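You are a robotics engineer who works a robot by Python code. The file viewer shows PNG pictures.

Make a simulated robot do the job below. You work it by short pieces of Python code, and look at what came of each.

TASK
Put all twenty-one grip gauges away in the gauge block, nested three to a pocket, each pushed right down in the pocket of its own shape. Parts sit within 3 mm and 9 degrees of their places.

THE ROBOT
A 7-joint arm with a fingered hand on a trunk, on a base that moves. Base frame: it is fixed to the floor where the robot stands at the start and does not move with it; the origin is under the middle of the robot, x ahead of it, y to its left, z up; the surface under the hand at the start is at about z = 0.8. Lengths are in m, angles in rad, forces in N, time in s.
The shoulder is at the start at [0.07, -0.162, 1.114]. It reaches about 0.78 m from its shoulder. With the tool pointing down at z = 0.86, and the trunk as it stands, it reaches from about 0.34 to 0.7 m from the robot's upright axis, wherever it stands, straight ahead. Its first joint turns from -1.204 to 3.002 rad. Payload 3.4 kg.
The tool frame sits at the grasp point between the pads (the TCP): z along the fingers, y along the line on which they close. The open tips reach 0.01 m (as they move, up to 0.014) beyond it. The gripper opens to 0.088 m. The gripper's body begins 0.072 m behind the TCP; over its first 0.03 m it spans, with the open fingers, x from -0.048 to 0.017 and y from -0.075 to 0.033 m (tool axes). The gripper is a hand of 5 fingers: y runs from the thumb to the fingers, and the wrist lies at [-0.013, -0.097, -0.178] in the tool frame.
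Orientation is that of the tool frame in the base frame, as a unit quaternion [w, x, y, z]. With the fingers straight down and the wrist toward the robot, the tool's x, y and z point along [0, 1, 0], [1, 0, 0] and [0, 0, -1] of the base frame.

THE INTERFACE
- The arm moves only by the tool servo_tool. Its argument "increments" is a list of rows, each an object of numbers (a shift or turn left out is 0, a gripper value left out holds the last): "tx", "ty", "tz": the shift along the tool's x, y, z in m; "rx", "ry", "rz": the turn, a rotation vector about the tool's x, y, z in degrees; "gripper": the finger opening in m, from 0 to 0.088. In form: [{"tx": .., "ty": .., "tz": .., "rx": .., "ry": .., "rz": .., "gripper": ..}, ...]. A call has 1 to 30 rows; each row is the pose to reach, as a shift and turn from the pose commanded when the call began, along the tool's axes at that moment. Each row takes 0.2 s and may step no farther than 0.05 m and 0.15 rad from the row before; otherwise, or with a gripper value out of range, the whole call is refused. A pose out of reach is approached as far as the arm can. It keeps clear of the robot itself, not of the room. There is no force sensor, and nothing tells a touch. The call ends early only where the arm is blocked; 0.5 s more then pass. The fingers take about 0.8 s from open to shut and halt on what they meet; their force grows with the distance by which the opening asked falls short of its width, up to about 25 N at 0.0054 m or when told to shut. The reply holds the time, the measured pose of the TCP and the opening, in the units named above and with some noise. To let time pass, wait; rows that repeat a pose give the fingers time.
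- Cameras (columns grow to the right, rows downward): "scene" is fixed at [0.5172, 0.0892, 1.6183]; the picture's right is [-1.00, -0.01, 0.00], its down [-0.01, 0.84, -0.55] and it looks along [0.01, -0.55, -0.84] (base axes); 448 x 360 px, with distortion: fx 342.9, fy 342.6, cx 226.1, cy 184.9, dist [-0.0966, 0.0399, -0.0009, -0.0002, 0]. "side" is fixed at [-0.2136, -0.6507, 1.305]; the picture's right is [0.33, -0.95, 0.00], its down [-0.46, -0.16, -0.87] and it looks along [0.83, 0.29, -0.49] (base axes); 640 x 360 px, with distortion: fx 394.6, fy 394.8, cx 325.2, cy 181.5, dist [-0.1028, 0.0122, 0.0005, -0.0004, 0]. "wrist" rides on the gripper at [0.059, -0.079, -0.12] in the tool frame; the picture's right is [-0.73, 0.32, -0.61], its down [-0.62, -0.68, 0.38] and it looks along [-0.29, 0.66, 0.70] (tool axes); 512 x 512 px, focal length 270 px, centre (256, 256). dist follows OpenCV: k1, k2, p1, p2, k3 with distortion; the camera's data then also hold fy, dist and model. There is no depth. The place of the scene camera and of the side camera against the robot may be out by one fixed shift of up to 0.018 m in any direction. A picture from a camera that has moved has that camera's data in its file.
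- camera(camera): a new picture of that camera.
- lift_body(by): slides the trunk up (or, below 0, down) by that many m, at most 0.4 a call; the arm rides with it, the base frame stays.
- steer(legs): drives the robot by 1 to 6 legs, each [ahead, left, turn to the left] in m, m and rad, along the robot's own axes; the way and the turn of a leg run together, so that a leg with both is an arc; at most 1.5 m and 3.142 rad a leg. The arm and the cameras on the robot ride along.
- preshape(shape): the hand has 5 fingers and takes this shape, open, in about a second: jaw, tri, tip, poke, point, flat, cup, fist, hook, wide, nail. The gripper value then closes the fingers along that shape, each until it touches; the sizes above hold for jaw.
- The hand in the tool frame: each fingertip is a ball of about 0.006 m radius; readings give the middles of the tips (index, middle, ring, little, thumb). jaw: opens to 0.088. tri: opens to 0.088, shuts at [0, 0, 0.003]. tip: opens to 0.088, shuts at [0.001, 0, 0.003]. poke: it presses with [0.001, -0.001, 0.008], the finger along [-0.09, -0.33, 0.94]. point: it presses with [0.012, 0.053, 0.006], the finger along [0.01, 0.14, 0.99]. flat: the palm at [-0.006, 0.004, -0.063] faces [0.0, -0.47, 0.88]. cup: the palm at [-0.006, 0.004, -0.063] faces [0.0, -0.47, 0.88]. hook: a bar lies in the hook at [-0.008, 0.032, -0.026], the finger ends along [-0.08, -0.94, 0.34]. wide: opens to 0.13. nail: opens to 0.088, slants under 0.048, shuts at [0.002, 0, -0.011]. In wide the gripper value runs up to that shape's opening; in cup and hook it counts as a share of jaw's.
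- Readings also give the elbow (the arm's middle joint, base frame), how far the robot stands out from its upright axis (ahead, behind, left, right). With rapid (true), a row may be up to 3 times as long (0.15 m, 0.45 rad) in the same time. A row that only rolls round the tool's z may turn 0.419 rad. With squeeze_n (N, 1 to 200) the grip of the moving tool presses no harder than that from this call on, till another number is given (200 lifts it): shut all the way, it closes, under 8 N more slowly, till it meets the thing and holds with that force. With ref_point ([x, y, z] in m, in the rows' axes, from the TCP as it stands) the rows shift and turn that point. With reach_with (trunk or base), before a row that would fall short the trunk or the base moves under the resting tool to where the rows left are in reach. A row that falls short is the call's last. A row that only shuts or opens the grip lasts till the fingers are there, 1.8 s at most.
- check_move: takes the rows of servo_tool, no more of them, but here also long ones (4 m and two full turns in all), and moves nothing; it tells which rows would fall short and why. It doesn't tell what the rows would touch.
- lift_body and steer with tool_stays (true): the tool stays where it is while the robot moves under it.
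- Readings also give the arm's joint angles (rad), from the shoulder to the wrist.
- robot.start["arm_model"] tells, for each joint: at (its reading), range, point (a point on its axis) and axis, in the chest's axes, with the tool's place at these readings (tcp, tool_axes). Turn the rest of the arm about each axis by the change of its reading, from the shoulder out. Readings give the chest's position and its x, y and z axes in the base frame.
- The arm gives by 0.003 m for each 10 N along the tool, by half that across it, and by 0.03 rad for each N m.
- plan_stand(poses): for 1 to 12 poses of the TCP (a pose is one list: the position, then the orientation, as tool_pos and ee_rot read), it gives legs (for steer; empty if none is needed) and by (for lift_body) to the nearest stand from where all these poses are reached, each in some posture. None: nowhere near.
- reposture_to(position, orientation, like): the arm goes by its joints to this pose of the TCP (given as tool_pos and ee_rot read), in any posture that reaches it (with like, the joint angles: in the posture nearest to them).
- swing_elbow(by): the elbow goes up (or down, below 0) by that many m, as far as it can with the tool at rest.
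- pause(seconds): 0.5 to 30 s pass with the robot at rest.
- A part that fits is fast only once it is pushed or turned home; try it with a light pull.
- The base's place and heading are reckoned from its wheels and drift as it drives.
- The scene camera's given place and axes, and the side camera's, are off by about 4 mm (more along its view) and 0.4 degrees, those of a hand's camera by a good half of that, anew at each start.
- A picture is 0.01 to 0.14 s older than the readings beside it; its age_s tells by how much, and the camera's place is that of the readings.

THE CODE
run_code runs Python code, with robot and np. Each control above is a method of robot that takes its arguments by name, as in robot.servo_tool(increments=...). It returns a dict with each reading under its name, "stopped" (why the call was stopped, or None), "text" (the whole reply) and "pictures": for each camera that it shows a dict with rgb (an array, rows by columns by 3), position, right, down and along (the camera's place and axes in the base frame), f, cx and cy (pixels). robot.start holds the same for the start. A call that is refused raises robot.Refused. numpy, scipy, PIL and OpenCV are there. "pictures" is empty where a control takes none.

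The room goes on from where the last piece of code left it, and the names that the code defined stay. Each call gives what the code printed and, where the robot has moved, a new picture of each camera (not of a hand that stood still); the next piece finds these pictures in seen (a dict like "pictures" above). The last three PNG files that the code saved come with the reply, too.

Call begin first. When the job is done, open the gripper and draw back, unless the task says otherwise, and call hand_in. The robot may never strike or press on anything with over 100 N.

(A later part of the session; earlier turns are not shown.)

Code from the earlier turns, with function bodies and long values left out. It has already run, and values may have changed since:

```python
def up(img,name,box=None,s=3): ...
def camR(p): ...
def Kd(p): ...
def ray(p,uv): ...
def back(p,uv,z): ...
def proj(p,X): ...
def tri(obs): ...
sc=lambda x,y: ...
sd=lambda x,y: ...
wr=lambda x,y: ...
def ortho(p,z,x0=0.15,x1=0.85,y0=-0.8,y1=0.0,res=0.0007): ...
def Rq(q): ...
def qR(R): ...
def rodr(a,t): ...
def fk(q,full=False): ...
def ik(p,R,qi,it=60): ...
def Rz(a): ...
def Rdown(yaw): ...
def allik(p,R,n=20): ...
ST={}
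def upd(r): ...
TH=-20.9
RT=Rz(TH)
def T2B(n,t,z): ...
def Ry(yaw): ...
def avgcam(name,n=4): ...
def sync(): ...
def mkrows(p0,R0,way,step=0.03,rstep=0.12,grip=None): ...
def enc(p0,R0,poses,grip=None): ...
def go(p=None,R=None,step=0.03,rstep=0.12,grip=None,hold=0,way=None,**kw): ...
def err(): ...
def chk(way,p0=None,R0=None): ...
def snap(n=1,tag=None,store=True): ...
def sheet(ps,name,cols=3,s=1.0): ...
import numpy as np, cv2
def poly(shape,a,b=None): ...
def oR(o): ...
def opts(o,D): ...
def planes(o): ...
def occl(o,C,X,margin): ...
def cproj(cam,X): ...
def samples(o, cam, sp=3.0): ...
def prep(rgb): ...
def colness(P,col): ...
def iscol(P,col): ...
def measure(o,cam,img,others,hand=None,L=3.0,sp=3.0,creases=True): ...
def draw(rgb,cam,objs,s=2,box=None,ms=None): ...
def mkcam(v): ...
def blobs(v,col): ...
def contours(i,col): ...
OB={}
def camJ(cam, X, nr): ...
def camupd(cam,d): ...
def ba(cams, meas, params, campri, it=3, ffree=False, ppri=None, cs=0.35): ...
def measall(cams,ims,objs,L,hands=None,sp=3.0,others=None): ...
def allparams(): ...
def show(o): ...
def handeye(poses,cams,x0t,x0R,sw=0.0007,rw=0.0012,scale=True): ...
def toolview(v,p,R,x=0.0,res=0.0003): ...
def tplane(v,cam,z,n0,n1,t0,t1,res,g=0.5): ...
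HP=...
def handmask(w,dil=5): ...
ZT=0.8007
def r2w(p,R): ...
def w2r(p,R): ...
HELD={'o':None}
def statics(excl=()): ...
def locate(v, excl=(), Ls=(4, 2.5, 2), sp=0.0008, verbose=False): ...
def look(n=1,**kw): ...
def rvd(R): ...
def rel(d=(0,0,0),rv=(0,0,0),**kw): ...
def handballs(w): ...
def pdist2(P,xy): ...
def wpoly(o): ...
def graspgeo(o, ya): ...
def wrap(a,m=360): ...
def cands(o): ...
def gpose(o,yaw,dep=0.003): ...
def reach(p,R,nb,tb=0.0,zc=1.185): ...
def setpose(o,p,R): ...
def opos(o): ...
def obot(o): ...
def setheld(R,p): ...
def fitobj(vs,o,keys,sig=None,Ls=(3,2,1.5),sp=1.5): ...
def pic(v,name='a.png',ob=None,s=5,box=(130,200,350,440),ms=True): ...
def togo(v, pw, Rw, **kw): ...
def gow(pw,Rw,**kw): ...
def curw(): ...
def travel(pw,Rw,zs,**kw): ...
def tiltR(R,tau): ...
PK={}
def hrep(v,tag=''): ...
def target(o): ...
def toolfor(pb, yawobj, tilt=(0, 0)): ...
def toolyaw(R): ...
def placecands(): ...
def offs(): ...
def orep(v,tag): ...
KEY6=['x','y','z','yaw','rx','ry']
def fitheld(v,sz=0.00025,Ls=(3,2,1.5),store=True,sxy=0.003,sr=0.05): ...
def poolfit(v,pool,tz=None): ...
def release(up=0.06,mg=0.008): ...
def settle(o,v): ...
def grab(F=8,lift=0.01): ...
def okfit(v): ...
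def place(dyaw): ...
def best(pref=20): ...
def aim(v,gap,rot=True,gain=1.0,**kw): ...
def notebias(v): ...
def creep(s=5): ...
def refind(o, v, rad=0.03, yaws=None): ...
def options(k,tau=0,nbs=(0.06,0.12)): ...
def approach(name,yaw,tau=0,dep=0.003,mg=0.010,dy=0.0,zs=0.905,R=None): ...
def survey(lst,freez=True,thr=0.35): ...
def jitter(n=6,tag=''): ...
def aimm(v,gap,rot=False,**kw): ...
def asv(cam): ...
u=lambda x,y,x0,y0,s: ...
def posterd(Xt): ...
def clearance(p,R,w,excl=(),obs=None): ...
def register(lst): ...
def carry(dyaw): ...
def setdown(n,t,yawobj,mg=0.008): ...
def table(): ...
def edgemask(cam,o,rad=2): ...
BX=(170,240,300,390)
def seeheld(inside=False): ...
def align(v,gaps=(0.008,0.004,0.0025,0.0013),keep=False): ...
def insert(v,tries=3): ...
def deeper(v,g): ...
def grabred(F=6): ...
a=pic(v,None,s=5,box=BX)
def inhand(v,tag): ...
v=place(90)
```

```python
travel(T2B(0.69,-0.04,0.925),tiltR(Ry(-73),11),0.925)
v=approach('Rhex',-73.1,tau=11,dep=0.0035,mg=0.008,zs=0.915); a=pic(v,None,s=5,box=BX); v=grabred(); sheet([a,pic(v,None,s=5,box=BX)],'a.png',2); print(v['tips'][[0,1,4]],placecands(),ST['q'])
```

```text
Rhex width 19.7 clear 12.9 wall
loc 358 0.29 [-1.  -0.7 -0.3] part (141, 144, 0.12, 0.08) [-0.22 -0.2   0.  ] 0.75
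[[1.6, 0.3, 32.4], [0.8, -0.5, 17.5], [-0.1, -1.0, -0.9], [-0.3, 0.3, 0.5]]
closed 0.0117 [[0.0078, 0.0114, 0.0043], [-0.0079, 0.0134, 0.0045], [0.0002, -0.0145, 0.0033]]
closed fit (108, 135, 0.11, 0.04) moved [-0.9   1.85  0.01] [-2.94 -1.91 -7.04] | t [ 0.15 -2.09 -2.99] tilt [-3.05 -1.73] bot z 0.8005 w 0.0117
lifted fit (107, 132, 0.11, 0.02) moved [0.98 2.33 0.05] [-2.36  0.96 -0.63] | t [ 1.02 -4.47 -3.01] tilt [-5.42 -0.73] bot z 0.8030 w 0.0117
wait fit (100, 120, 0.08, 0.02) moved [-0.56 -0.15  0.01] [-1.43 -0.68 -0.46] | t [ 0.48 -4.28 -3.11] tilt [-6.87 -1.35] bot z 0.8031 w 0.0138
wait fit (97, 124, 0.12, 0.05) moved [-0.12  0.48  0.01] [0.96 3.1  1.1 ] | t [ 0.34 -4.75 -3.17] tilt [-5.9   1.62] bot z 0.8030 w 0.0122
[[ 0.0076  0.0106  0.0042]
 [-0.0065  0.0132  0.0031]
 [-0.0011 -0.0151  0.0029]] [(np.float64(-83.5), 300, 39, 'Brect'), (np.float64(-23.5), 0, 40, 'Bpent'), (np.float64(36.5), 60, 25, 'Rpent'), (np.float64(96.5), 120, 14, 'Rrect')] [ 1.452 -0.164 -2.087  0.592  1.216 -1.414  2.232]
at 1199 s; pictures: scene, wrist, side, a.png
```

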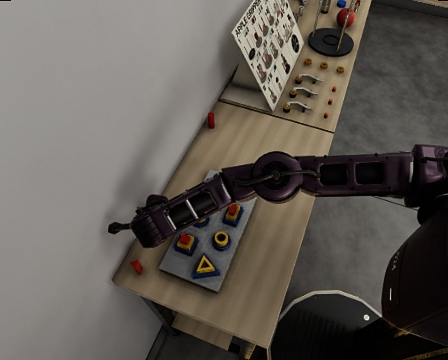

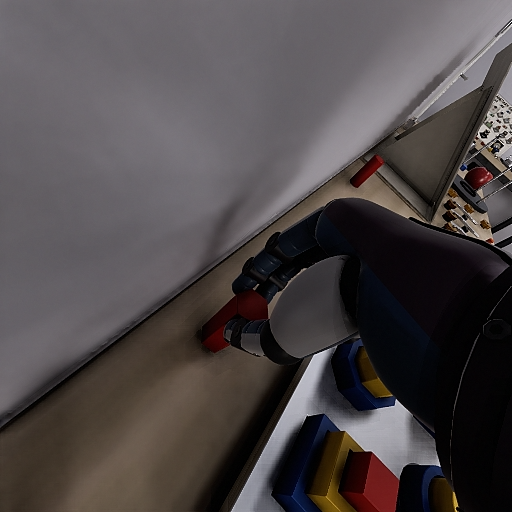

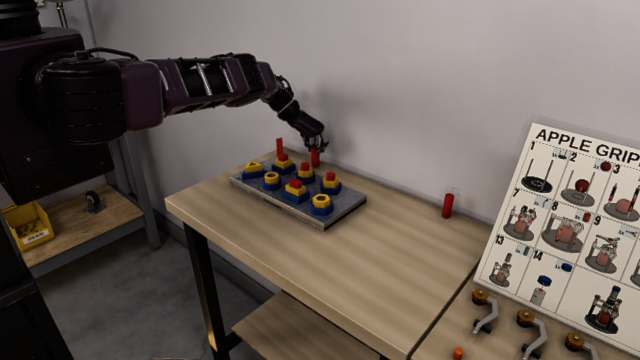

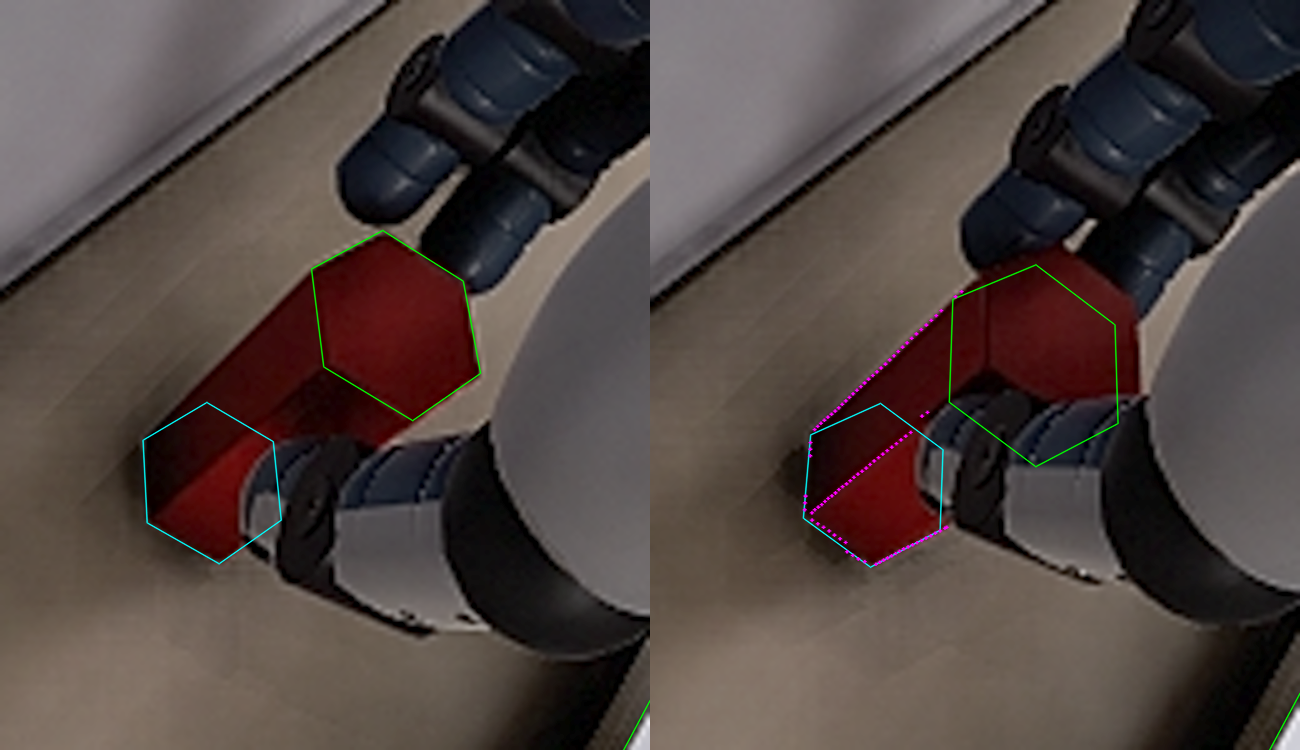

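```python
def thumbmask(v,dil=5):
    w=max(0.02,2*(-v['tips'][4,1]-0.006)); ks=[0.02,0.04,0.06]; A=np.array([HP[k] for k in ks],float)
    P=np.array([[np.interp(w,ks,A[:,i,j]) for j in range(2)] for i in range(A.shape[1])])[11:]
    w2=2*(-v['tips'][4,1]-0.006); P[:4,1]-=max(0,0.02-w2)*800
    m=np.zeros((512,512),np.uint8); cv2.fillPoly(m,[np.r_[[(358,256),(330,255),(300,268),(280,288),(271,305)],P].round().astype(np.int32)],1)
    return cv2.dilate(m,np.ones((dil,dil),np.uint8))>0
def fitheld(v,sz=0.00025,Ls=(3,2,1.5),store=True,sxy=0.003,sr=0.05):
    o=HELD['o']; o['held']=True; setheld(v['wR'],v['wp']); p0=opos(o);R0=oR(o)
    v2=dict(v); v2['hm']=(thumbmask(v) if o['col']=='R' else v['hm'])|edgemask(v['cam'],o)
    st,ms=fitobj(v2,o,KEY6,dict(x=sxy,y=sxy,z=sz,yaw=2*sr,rx=sr,ry=sr),Ls)
    v['hms']=ms; v['hst']=st; v['hd']=(opos(o)-p0)*1e3; v['hr']=rvd(oR(o)@R0.T); v['hb']=v['wR'].T@(obot(o)-v['wp'])
    if store: HELD['t']=v['wR'].T@(opos(o)-v['wp']); HELD['R']=v['wR'].T@oR(o)
    else: setheld(v['wR'],v['wp'])
    return st
o=HELD['o']; vc=PK['vc']
# redo from the picture taken at closing, when the peg still stood on the table
p,R,w=PK['p'],PK['R'],PK['w']; ya=np.radians(PK['yaw']+TH); X0=np.array([p[0],p[1],ZT+o['h']])
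HELD['t']=vc['wR'].T@(X0-vc['wp']); HELD['R']=vc['wR'].T@Rz(PK['yaw']+TH)
fitheld(vc,Ls=(6,4,2.5,1.5),sz=0.0001); hrep(vc,'closed'); HELD['tz']=HELD['t'][2]; a=pic(vc,None,s=6,box=BX)
fitheld(v,Ls=(7,5,3,2,1.5),sz=0.0001); hrep(v,'now'); sheet([a,pic(v,None,s=6,box=BX)],'a.png',2); print(placecands())
```

```text
closed fit (145, 160, 0.14, 0.06) moved [-2.22 -0.98  0.01] [ 0.31 -3.23 -6.84] | t [-0.94  0.77 -3.36] tilt [ 0.11 -3.24] bot z 0.8008 w 0.0117
now fit (136, 146, 0.15, 0.06) moved [-0.38  0.55  0.01] [-0.77  2.61  0.48] | t [-1.34  0.25 -3.47] tilt [-0.65 -0.62] bot z 0.8029 w 0.0122
[(np.float64(-83.9), 180, 34, 'Yrect'), (np.float64(-23.9), 240, 42, 'Ypent'), (np.float64(36.1), 300, 31, 'Yrect'), (np.float64(96.1), 0, 21, 'Yrect')]
at 1199 s; pictures: a.png
```

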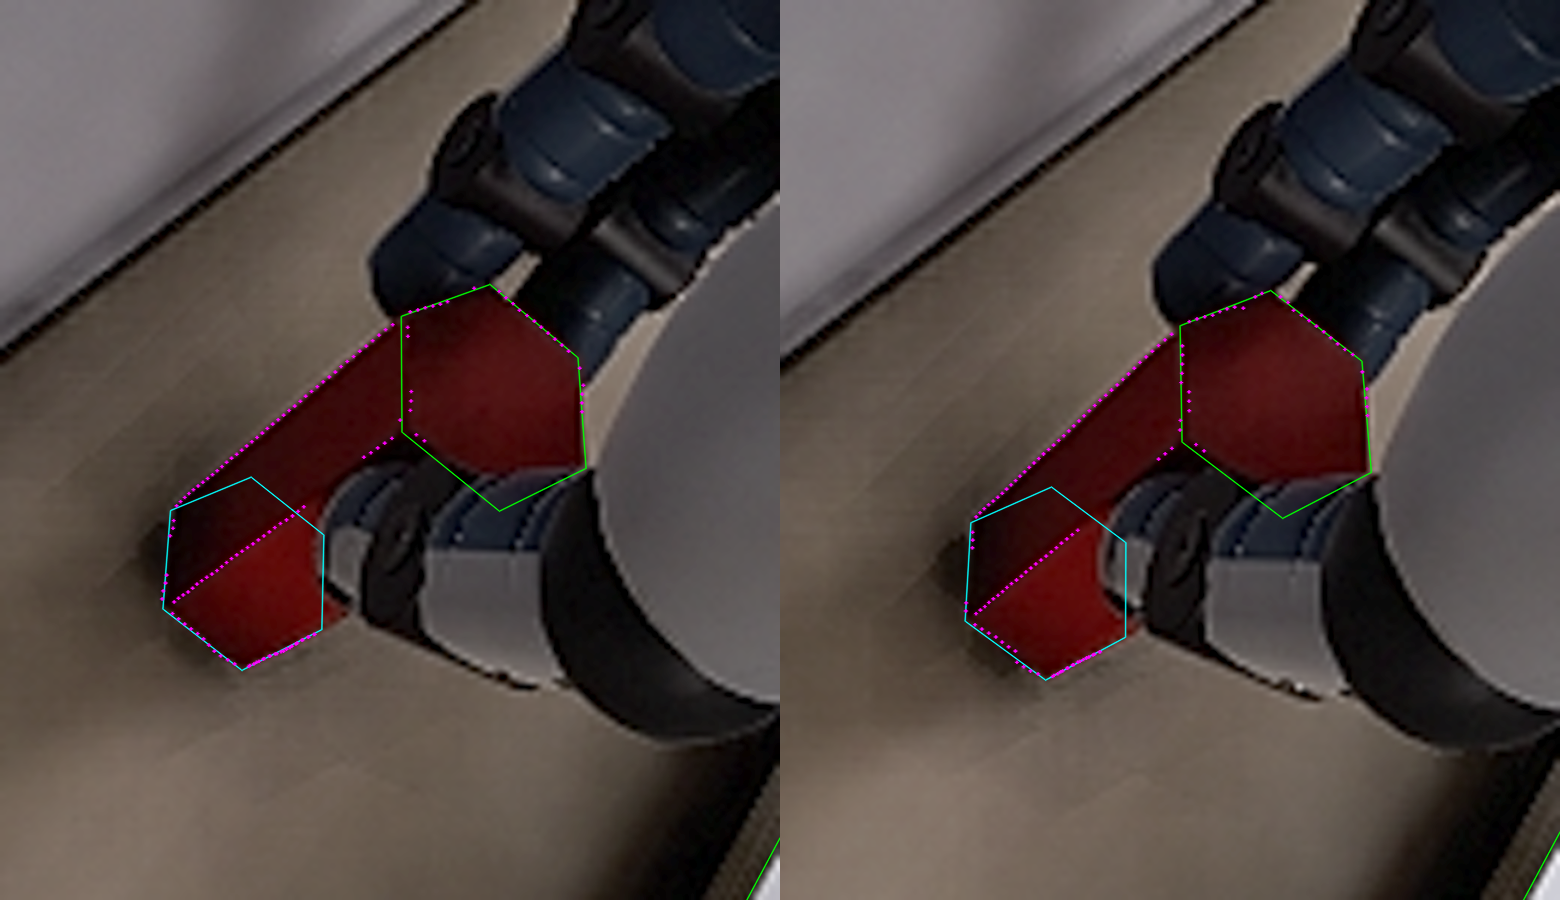

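```python
HELD['tz']-=0.0004
for i in range(3):
    upd(robot.pause(seconds=3)); v=look(); inhand(v,'wait'); print('   yaw in hand %.1f'%wrap(np.degrees(HELD['o']['yaw'])-TH-toolyaw(v['wR']),60),v['grip'])
assert abs(wrap(np.degrees(HELD['o']['yaw'])-TH-toolyaw(v['wR']),60))<14
rel(RT@np.array([-0.010,0,0.004])); v=look(); inhand(v,'pre')
v=place(best(30)); print(ST['q'],ST['r']['elbow'])
```

```text
wait (121, 133, 0.16, 0.07) bot [-8.24 -1.13 51.44] [-0.4   0.26  0.02] [-1.4 -2.9 -0.6]
   yaw in hand -6.9 0.0135
wait (130, 141, 0.18, 0.08) bot [-8.   -1.31 51.42] [ 0.1  -0.12  0.03] [ 0.3 -0.2 -0.4]
   yaw in hand -7.3 0.0135
wait (129, 142, 0.17, 0.08) bot [-7.72 -1.4  51.43] [ 0.06 -0.2   0.03] [ 0.3 -0.2  0.4]
   yaw in hand -7.0 0.0136
pre (140, 142, 0.15, 0.03) bot [-7.84 -1.17 51.39] [0.03 0.03 0.03] [-0.2  0.2 -0.3]
[(-82.8, 180, 34, 'Yrect'), (-22.8, 240, 41, 'Ypent'), (37.2, 300, 29, 'Yrect'), (97.2, 0, 21, 'Rrect')]
high (89, 90, 0.31, 0.16) bot [-9.05 -1.23 51.23] [0.32 0.28 0.01] [-1.5  0.  -0.8]
target (105, 106, 0.09, 0.0) [-0.05 -0.    0.  ]
mid (87, 93, 0.07, 0.15) bot [-9.03 -1.23 51.23] [-0.08 -0.16  0.  ] [ 0.2 -0.1 -1.1]
[[-1.2, -0.3, 8.5], [-0.0, 0.0, 4.9], [0.3, -0.4, 2.8], [-0.6, 0.2, 0.7], [-1.2, 1.3, 1.2], [-2.1, 0.2, 1.1], [-1.2, 0.2, 1.9], [3.2, -2.0, 1.7], [0.4, -0.5, 2.1], [-0.1, 0.4, 1.5]]
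aligned off [-0.13  0.37  1.52] yaw 0.70 tilt [-0.03  0.98] fit (72, 72, 0.06, 0.11) inhand [0.12 0.02 0.  ] [-0.   0.8  0.3] loc 869 0.23
in off [ 0.37 -0.43 -1.16] yaw 0.66 tilt [-0.05  0.95] fit (69, 69, 0.08, 0.01) inhand [-0.59 -0.28 -0.13] [0.8 0.6 1.3] loc 872 0.24
in off [-0.57  0.27 -4.29] yaw 0.65 tilt [-0.04  1.  ] fit (59, 61, 0.05, 0.05) inhand [-0.1  -0.2  -0.01] [0.  0.1 1.8] loc 862 0.24
in off [  0.31  -0.64 -12.42] yaw 0.67 tilt [-0.02  0.95] fit (62, 62, 0.07, 0.0) inhand [-0.66  0.05 -0.17] [1.5 0.4 0. ] loc 861 0.24
in off [ -0.25  -0.63 -21.6 ] yaw 0.66 tilt [-0.03  0.97] fit (47, 47, 0.19, 0.11) inhand [-0.41 -0.13 -0.1 ] [ 1.8  0.1 -0.2] loc 885 0.26
in off [  0.    -1.55 -30.3 ] yaw 0.61 tilt [-0.1   0.98] fit (41, 42, 0.2, 0.24) inhand [-0.68 -0.3  -0.19] [ 1.1  0.4 -0.3] loc 885 0.26
in off [ -0.06  -0.76 -39.29] yaw 0.61 tilt [-0.13  0.95] fit (32, 32, 0.13, 0.19) inhand [-0.57 -0.35 -0.18] [0.1 0.6 0.6] loc 891 0.27
press off [  0.2   -1.01 -40.98] yaw 0.58 tilt [-0.14  0.91] fit (34, 34, 0.13, 0.32) inhand [-0.5  -0.26 -0.15] [0.4 0.4 0.3] loc 893 0.28
  floor at -41.62
seated Rhex (52, 54, 0.15, 0.23) off [ 0.68  0.35 14.45] bottom 0.8112 yaw 1.59
  at floor: off pocket [0.13 0.95] (52, 54, 0.19, 0.23)
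[ 1.773  1.204 -2.07   1.936  1.714 -0.572 -0.094] [0.1416, -0.5266, 1.1755]
at 1243 s; pictures: scene, wrist, side, a.png
```

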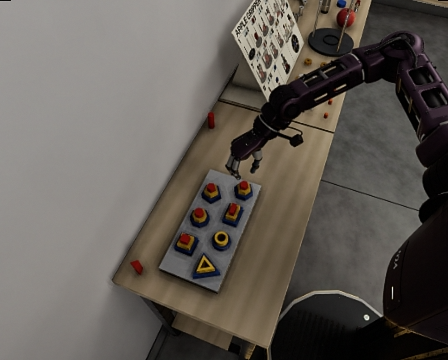

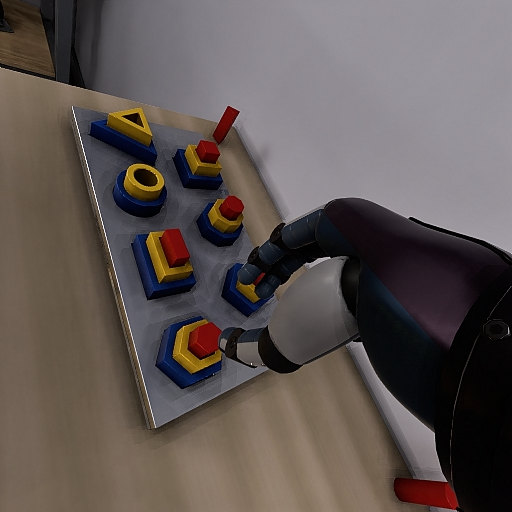

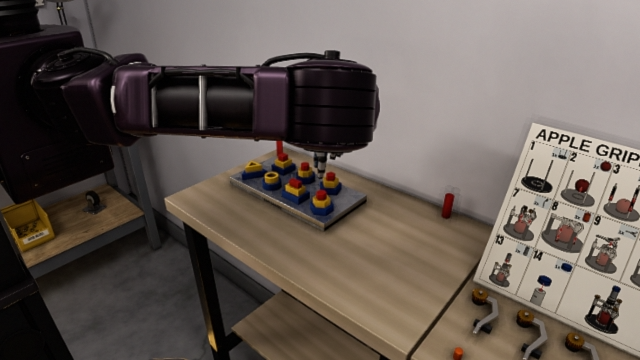

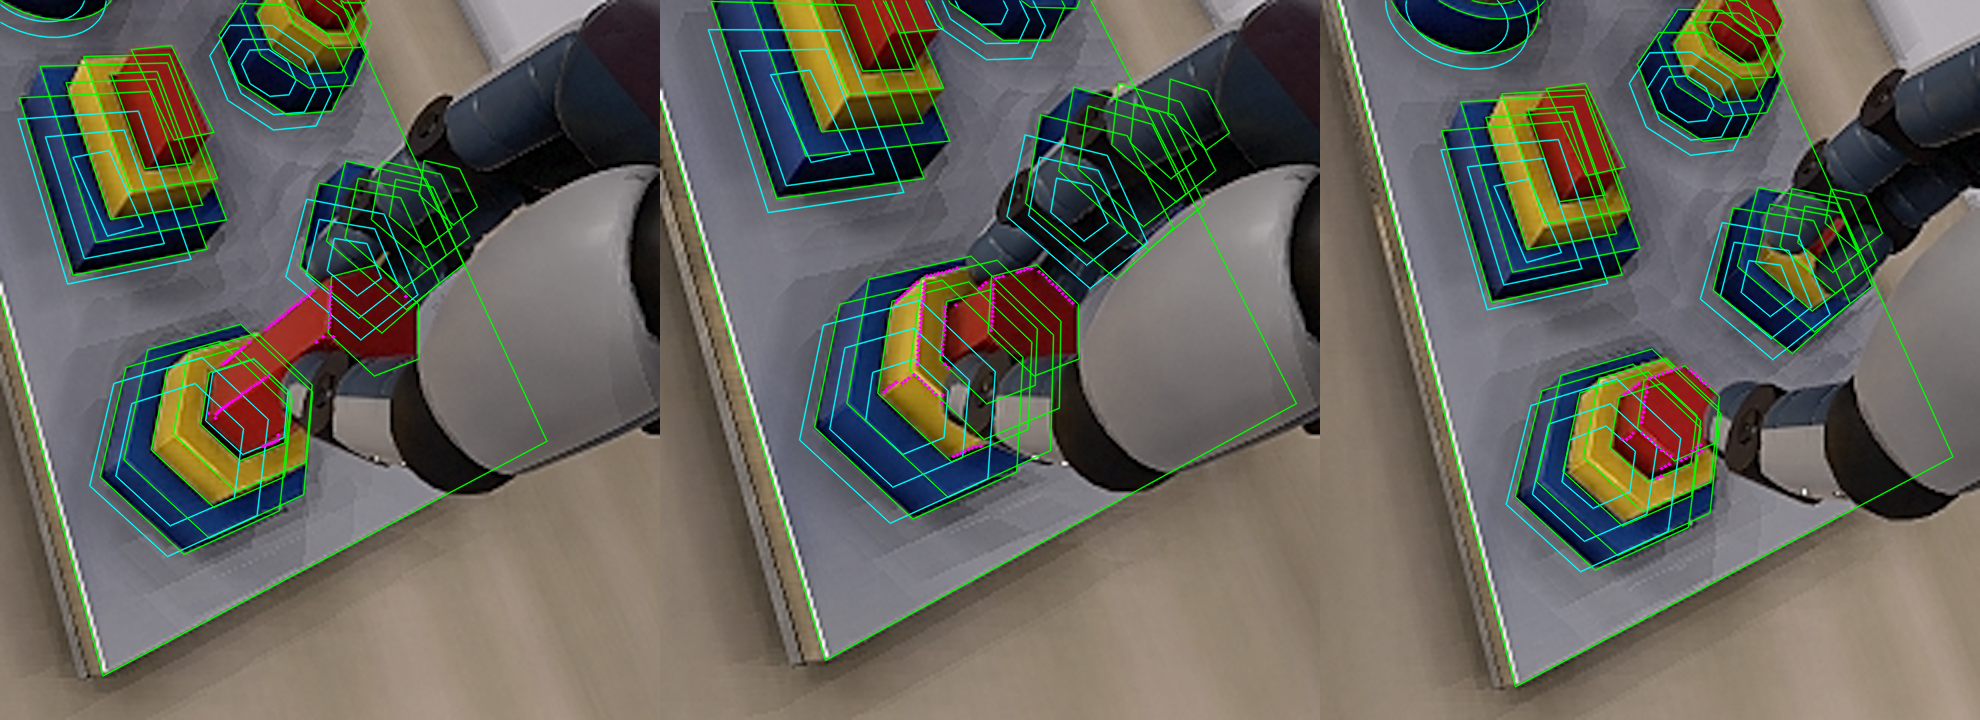

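```python
travel(T2B(0.69,-0.40,0.925),tiltR(Ry(-60),10),0.925)
v=approach('Rcirc',-60,tau=10,dep=0.0035,mg=0.008,zs=0.91); a=pic(v,None,s=5,box=BX); v=grabred(); sheet([a,pic(PK['vc'],None,s=5,box=BX,ob=[]),pic(v,None,s=5,box=BX)],'a.png',3); print(v['tips'][[0,1,4]],ST['q'])
```

```text
Rcirc width 18.1 clear 10.8 wall
loc 0 0.00 [0. 0. 0.] part (100, 102, 0.06, 0.11) [0.42 0.58 0.  ] 0.00
[[-0.3, -0.3, 32.1], [-0.1, -0.8, 18.1], [-1.3, 1.2, -1.5], [0.3, -0.1, -0.4]]
closed 0.0147 [[0.0082, 0.0122, 0.0025], [-0.0065, 0.0112, 0.003], [0.0002, -0.0135, 0.002]]
closed fit (90, 102, 0.07, 0.02) moved [ 0.18 -0.05  0.01] [-0.27 -1.08  0.  ] | t [-0.14  0.97 -4.  ] tilt [-0.27 -1.08] bot z 0.8004 w 0.0142
lifted fit (90, 102, 0.08, 0.02) moved [-0.01  0.12  0.06] [-0.03 -0.01 -0.  ] | t [-0.13  0.86 -4.06] tilt [-0.27 -1.11] bot z 0.8038 w 0.0142
wait fit (91, 102, 0.07, 0.02) moved [-0.    0.01  0.01] [ 0.04 -0.01  0.  ] | t [-0.13  0.85 -4.07] tilt [-0.23 -1.13] bot z 0.8037 w 0.0142
wait fit (92, 102, 0.07, 0.04) moved [-0.    0.01  0.01] [-0.04  0.   -0.  ] | t [-0.13  0.84 -4.08] tilt [-0.27 -1.12] bot z 0.8037 w 0.0142
[[ 0.0075  0.0112  0.004 ]
 [-0.0065  0.0112  0.003 ]
 [ 0.0002 -0.0135  0.002 ]] [ 1.412  0.702 -1.906  0.838  0.949 -0.89   1.663]
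at 1265 s; pictures: scene, wrist, side, a.png
```

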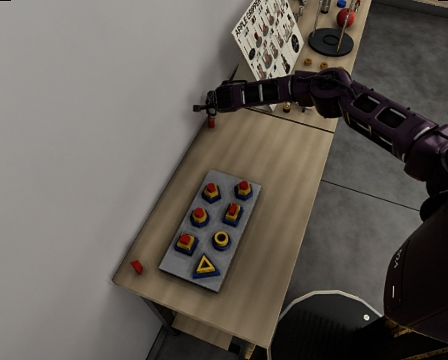

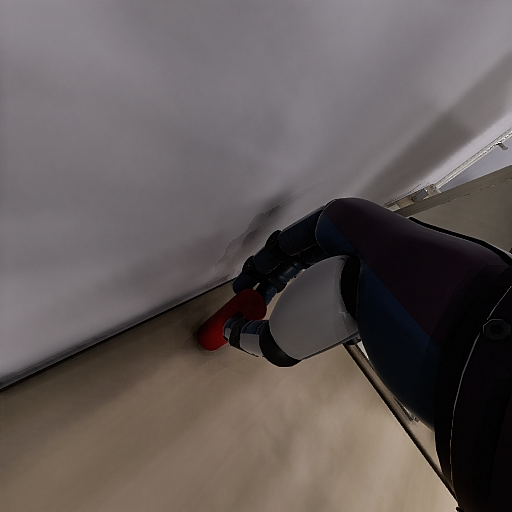

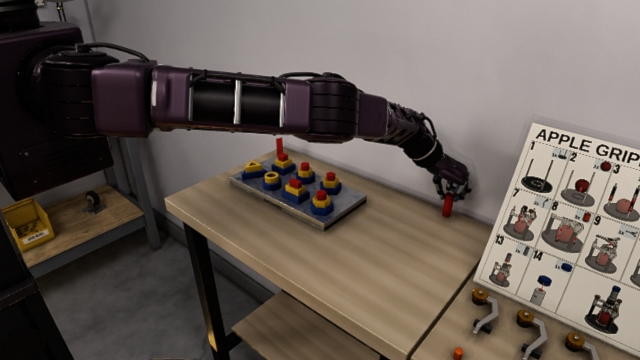

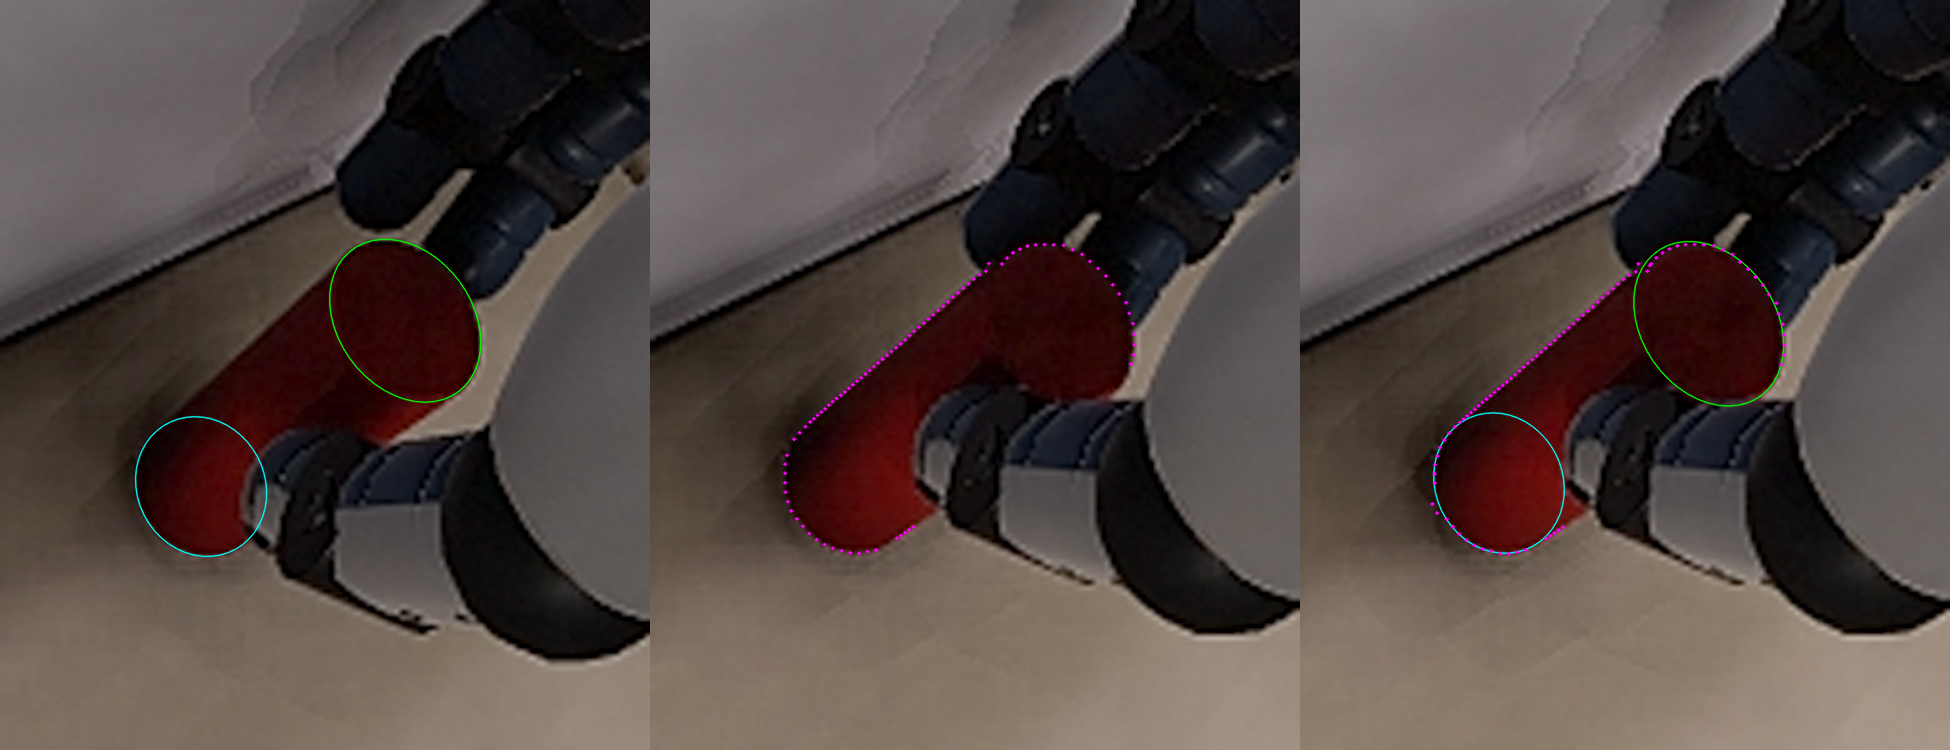

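```python
rel(RT@np.array([-0.015,0.005,0.006])); v=look(); inhand(v,'pre')
print([c for c in placecands() if 0<c[0]<70])
v=place(best(40)); print(ST['q'],ST['r']['elbow'])
```

```text
pre (96, 103, 0.09, 0.03) bot [-7.23 -3.83 50.83] [0.02 0.12 0.03] [-0.2  0.  -0. ]
[(np.float64(14.5), 0, 30, 'Ysq'), (np.float64(29.5), 15, 29, 'Ysq'), (np.float64(44.5), 30, 26, 'Ytri'), (np.float64(59.5), 45, 25, 'Ytri')]

high (40, 40, 0.07, 0.0) bot [-6.25 -1.99 51.11] [0.13 0.3  0.  ] [ 1.4 -1.2  0. ]
target (91, 92, 0.11, 0.01) [-0.28  0.    0.  ]
mid (41, 46, 0.06, 0.0) bot [-6.12 -2.27 51.09] [ 0.71 -0.5   0.  ] [ 0.5  1.1 -0. ]
[[1.5, 0.1, 10.2], [0.0, -0.2, 5.4], [0.1, 0.5, 2.4], [0.6, 0.5, 0.9], [1.3, -1.0, 1.5], [0.2, -0.0, 1.0]]
aligned off [ 0.15 -0.03  0.98] yaw 0.00 tilt [-0.03  1.03] fit (31, 31, 0.04, 0.0) inhand [ 0.03 -0.07  0.  ] [ 0.2  0.5 -0. ] loc 698 0.23
in off [ 0.93 -0.54 -1.19] yaw 0.00 tilt [-0.03  1.02] fit (33, 33, 0.05, 0.0) inhand [-0.2  -0.04 -0.1 ] [ 0.1  0.6 -0. ] loc 692 0.22
in off [-0.39  0.53 -3.65] yaw 0.00 tilt [-0.04  1.02] fit (36, 36, 0.05, 0.0) inhand [-0.15 -0.   -0.11] [-0.2  0.4  0. ] loc 687 0.22
in off [ -0.24  -0.23 -12.95] yaw 0.00 tilt [-0.04  1.  ] fit (35, 35, 0.08, 0.09) inhand [-0.2  -0.18 -0.08] [ 0.2  0.4 -0. ] loc 700 0.24
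in off [  0.09  -0.8  -21.05] yaw 0.00 tilt [-0.04  1.  ] fit (34, 34, 0.31, 0.15) inhand [-0.36  0.26 -0.18] [-0.1  0.6  0. ] loc 722 0.27
in off [ -0.59  -0.64 -30.46] yaw 0.00 tilt [-0.03  1.  ] fit (35, 36, 0.26, 0.14) inhand [-0.73 -0.13 -0.23] [ 0.2  0.6 -0. ] loc 739 0.28
in off [  0.25   0.48 -39.52] yaw 0.00 tilt [-0.    0.99] fit (35, 35, 0.23, 0.17) inhand [-0.48 -0.09 -0.11] [ 0.1  0.5 -0. ] loc 705 0.28
press off [  0.54   0.26 -41.1 ] yaw 0.00 tilt [-0.05  0.96] fit (34, 34, 0.17, 0.29) inhand [-0.42 -0.12 -0.1 ] [ 0.1  0.3 -0. ] loc 717 0.28
  floor at -41.62
seated Rcirc (49, 50, 0.16, 0.22) off [-0.93 -0.19 14.3 ] bottom 0.8111 yaw 30.05
  at floor: off pocket [-1.06  0.1 ] (49, 50, 0.16, 0.24)
[ 1.716  0.803 -2.033  2.051  1.068 -0.559  0.775] [0.262, -0.4899, 1.1867]
at 1294 s; pictures: scene, wrist, side, a.png
```

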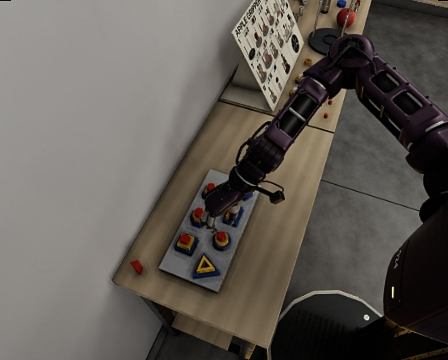

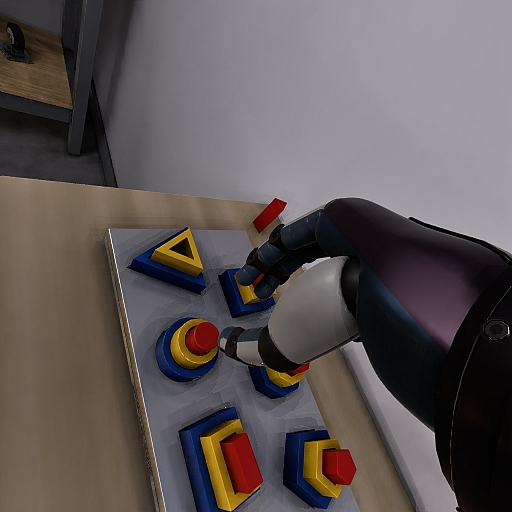

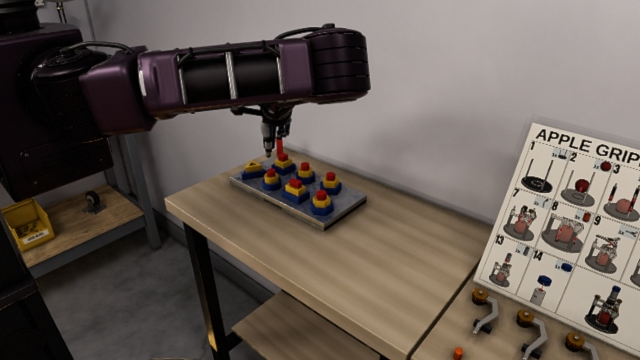

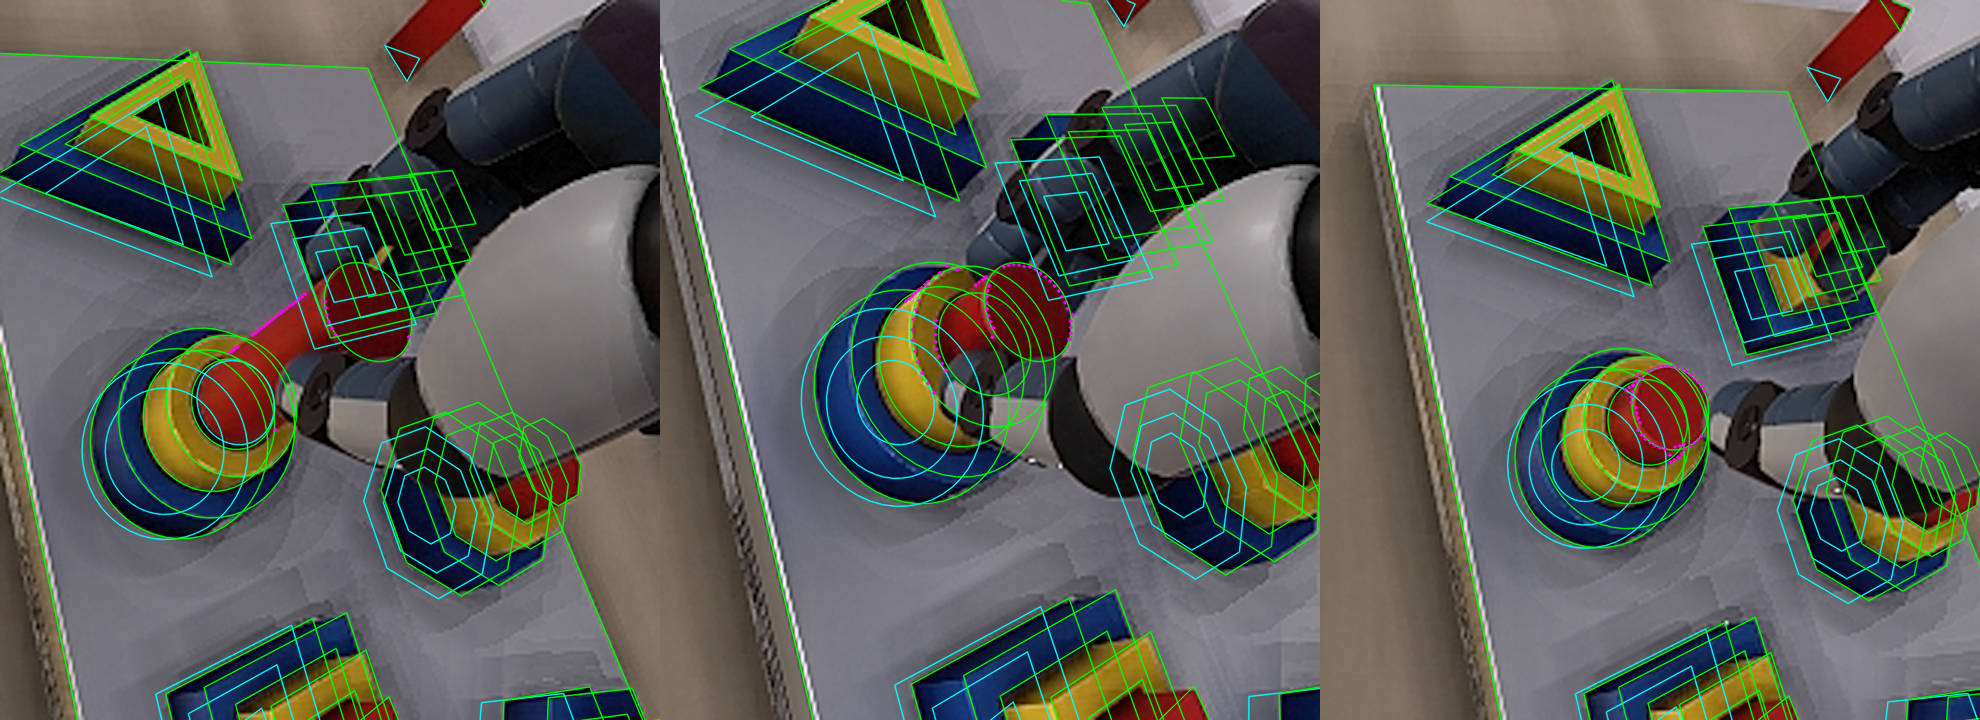

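```python
go(grip=0.023)
vs=survey([(0.61,-0.10,0.94,5),(0.63,0.0,0.94,45),(0.62,0.05,0.94,10),(0.66,-0.04,0.94,-15),(0.69,0.04,0.935,25)],thr=0.6)
table()
options('Rtri',3,(0.111,))
y=[c for c in cands(OB['Rtri']) if c[1]=='V' and abs(c[0])<40][0][0]; print(y)
v=approach('Rtri',y,tau=0,dep=0.003,mg=0.011,zs=0.92); pic(v,s=7,box=BX);
```

```text
bottoms {'Rrect': np.float64(0.49), 'Bsq': np.float64(0.03), 'Rhex': np.float64(-0.11), 'Ycirc': np.float64(0.49), 'Ypent': np.float64(-0.75), 'Rsq': np.float64(0.11), 'Yrect': np.float64(0.47), 'Rcirc': np.float64(0.05), 'Bpent': np.float64(-0.46), 'Ysq': np.float64(0.31), 'Yhex': np.float64(-0.32), 'Bhex': np.float64(-0.03), 'Btri': np.float64(-0.06), 'Brect': np.float64(-0.01), 'Roct': np.float64(-0.01), 'Bcirc': np.float64(0.18), 'Rpent': np.float64(-0.39), 'Yoct': np.float64(0.18), 'Boct': np.float64(0.1), 'Ytri': np.float64(0.29)}
(4027, np.float64(0.16419552886584723), np.float64(0.062080953563446735))
Rrect changed [-0.9   0.14] -2.81
Bsq changed [0.72 0.03] 0.02
Yrect changed [-0.6  -0.25] 0.84
Yhex changed [ 0.61 -0.13] 1.04
Bhex changed [0.8 0.2] 1.27
Bcirc changed [-1.16 -0.36] 0.0
Yoct changed [-0.59  1.57] -0.04
Boct changed [-0.07  1.02] 0.1
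pocket res {'Ptri': 0.11, 'Psq': -0.17, 'Pcirc': -0.04, 'Poct': -0.02, 'Prect': -0.11, 'Ppent': 0.04, 'Phex': -0.09, 'K': -0.01}
tri B [-0.  -0.5] yaw -0.2 | Y [ 0.  -0.6] yaw 0.6
sq B [ 0.5 -0.6] yaw 0.1 | Y [ 0.4 -0.3] yaw 1.7 | R [ 0.6 -0.3] yaw 0.2
rect B [0.8 0.2] yaw 0.2 | Y [0.3 0.1] yaw 1.3 | R [ 0.4 -0.4] yaw 2.8
pent B [0.2 0.3] yaw -1.7 | Y [0.  0.4] yaw -1.7 | R [-0.  -0.2] yaw -1.1
hex B [0.5 0.5] yaw 1.6 | Y [-0.2  0.5] yaw 1.4 | R [0.2 1.2] yaw 2.9
oct B [-0.4  0.6] yaw 0.3 | Y [-0.9  1. ] yaw -0.1 | R [-0.9  1.3] yaw 1.1
circ B [-0.4 -0. ] yaw 0.0 | Y [-0.3  0.6] yaw 0.0 | R [-0.8  0.3] yaw 0.0
Rtri | -108.4V w12 c-41 wall  | -48.4F w18 c23  - | 11.6V w12 c13  a | 71.6F w18 c12  -
11.644662383145146
Rtri width 11.5 clear 10.4 wall
loc 17 0.06 [-0.6 -0.7  0.2] part (132, 132, 0.11, 0.08) [0.3  0.16 0.  ] -0.22
[[1.1, 0.1, 31.0], [0.4, -0.8, 16.6], [0.2, 0.5, 0.5], [-0.1, -0.2, -0.1]]
at 1313 s; pictures: scene, wrist, side, a.png
```

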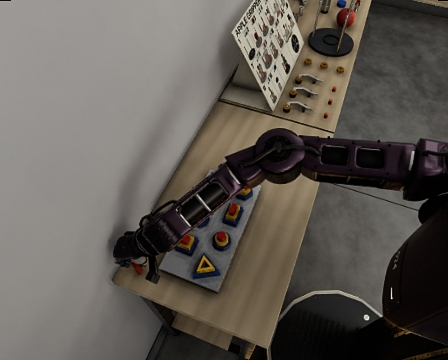

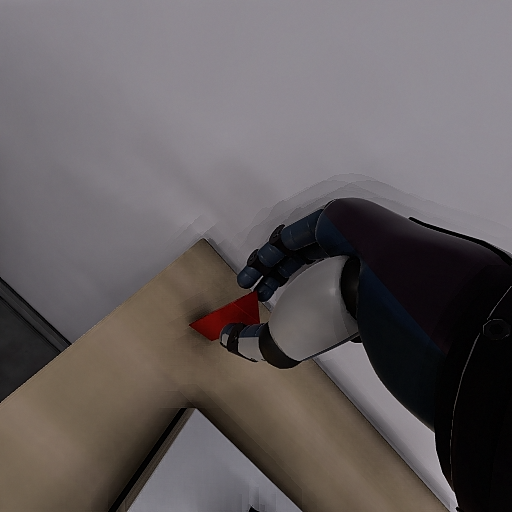

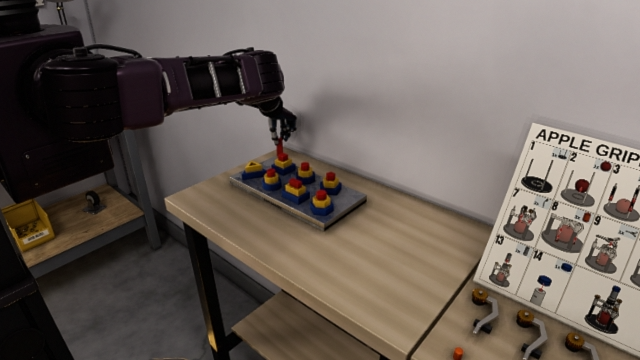

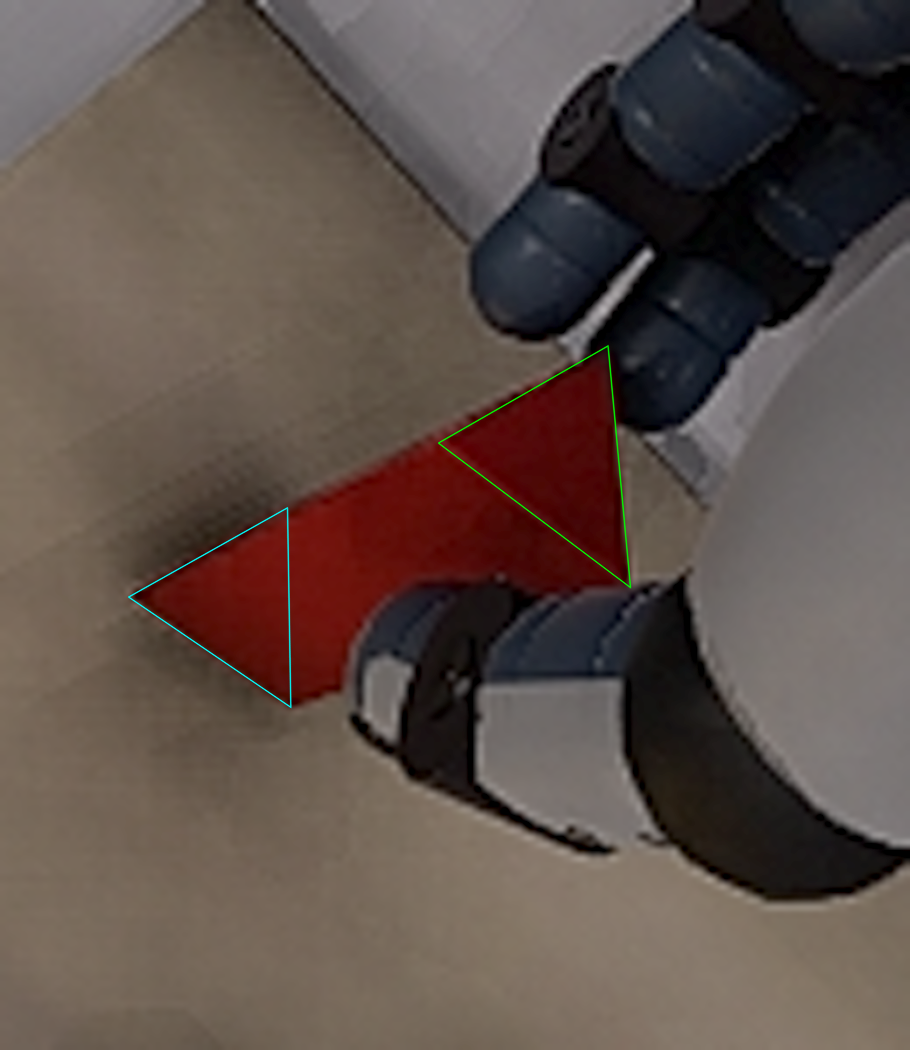

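```python
v=grab(F=5,lift=0); a=pic(v,None,s=6,box=BX)
for i in range(2):
    upd(robot.pause(seconds=2)); v=look(); fitheld(v,Ls=(5,3,2,1.5),sz=0.0001); hrep(v,'wait')
print(v['tips'][[0,1,4]]); sheet([a,pic(v,None,s=6,box=BX)],'a.png',2)
```

```text
closed 0.0043 [[0.008, 0.011, 0.0026], [-0.0071, 0.0068, 0.0044], [0.0009, -0.0094, 0.0028]]
closed fit (133, 135, 0.15, 0.02) moved [ 2.38 -0.13  0.01] [ 1.41  0.88 -2.08] | t [ 0.61  2.51 -2.93] tilt [1.43 0.85] bot z 0.8004 w 0.0022
wait fit (134, 135, 0.19, 0.02) moved [0.18 0.03 0.01] [ 0.36 -0.03 -0.22] | t [ 0.67  2.68 -2.94] tilt [1.72 0.83] bot z 0.8004 w 0.0013
wait fit (113, 114, 0.08, 0.01) moved [ 0.46 -0.02  0.  ] [ 0.37  0.22 -1.4 ] | t [ 0.72  3.14 -2.94] tilt [2.11 1.  ] bot z 0.8005 w 0.0011
[[ 0.0079  0.011   0.0036]
 [-0.0068  0.0076  0.0043]
 [ 0.001  -0.0076  0.0032]]
at 1320 s; pictures: scene, wrist, side, a.png
```

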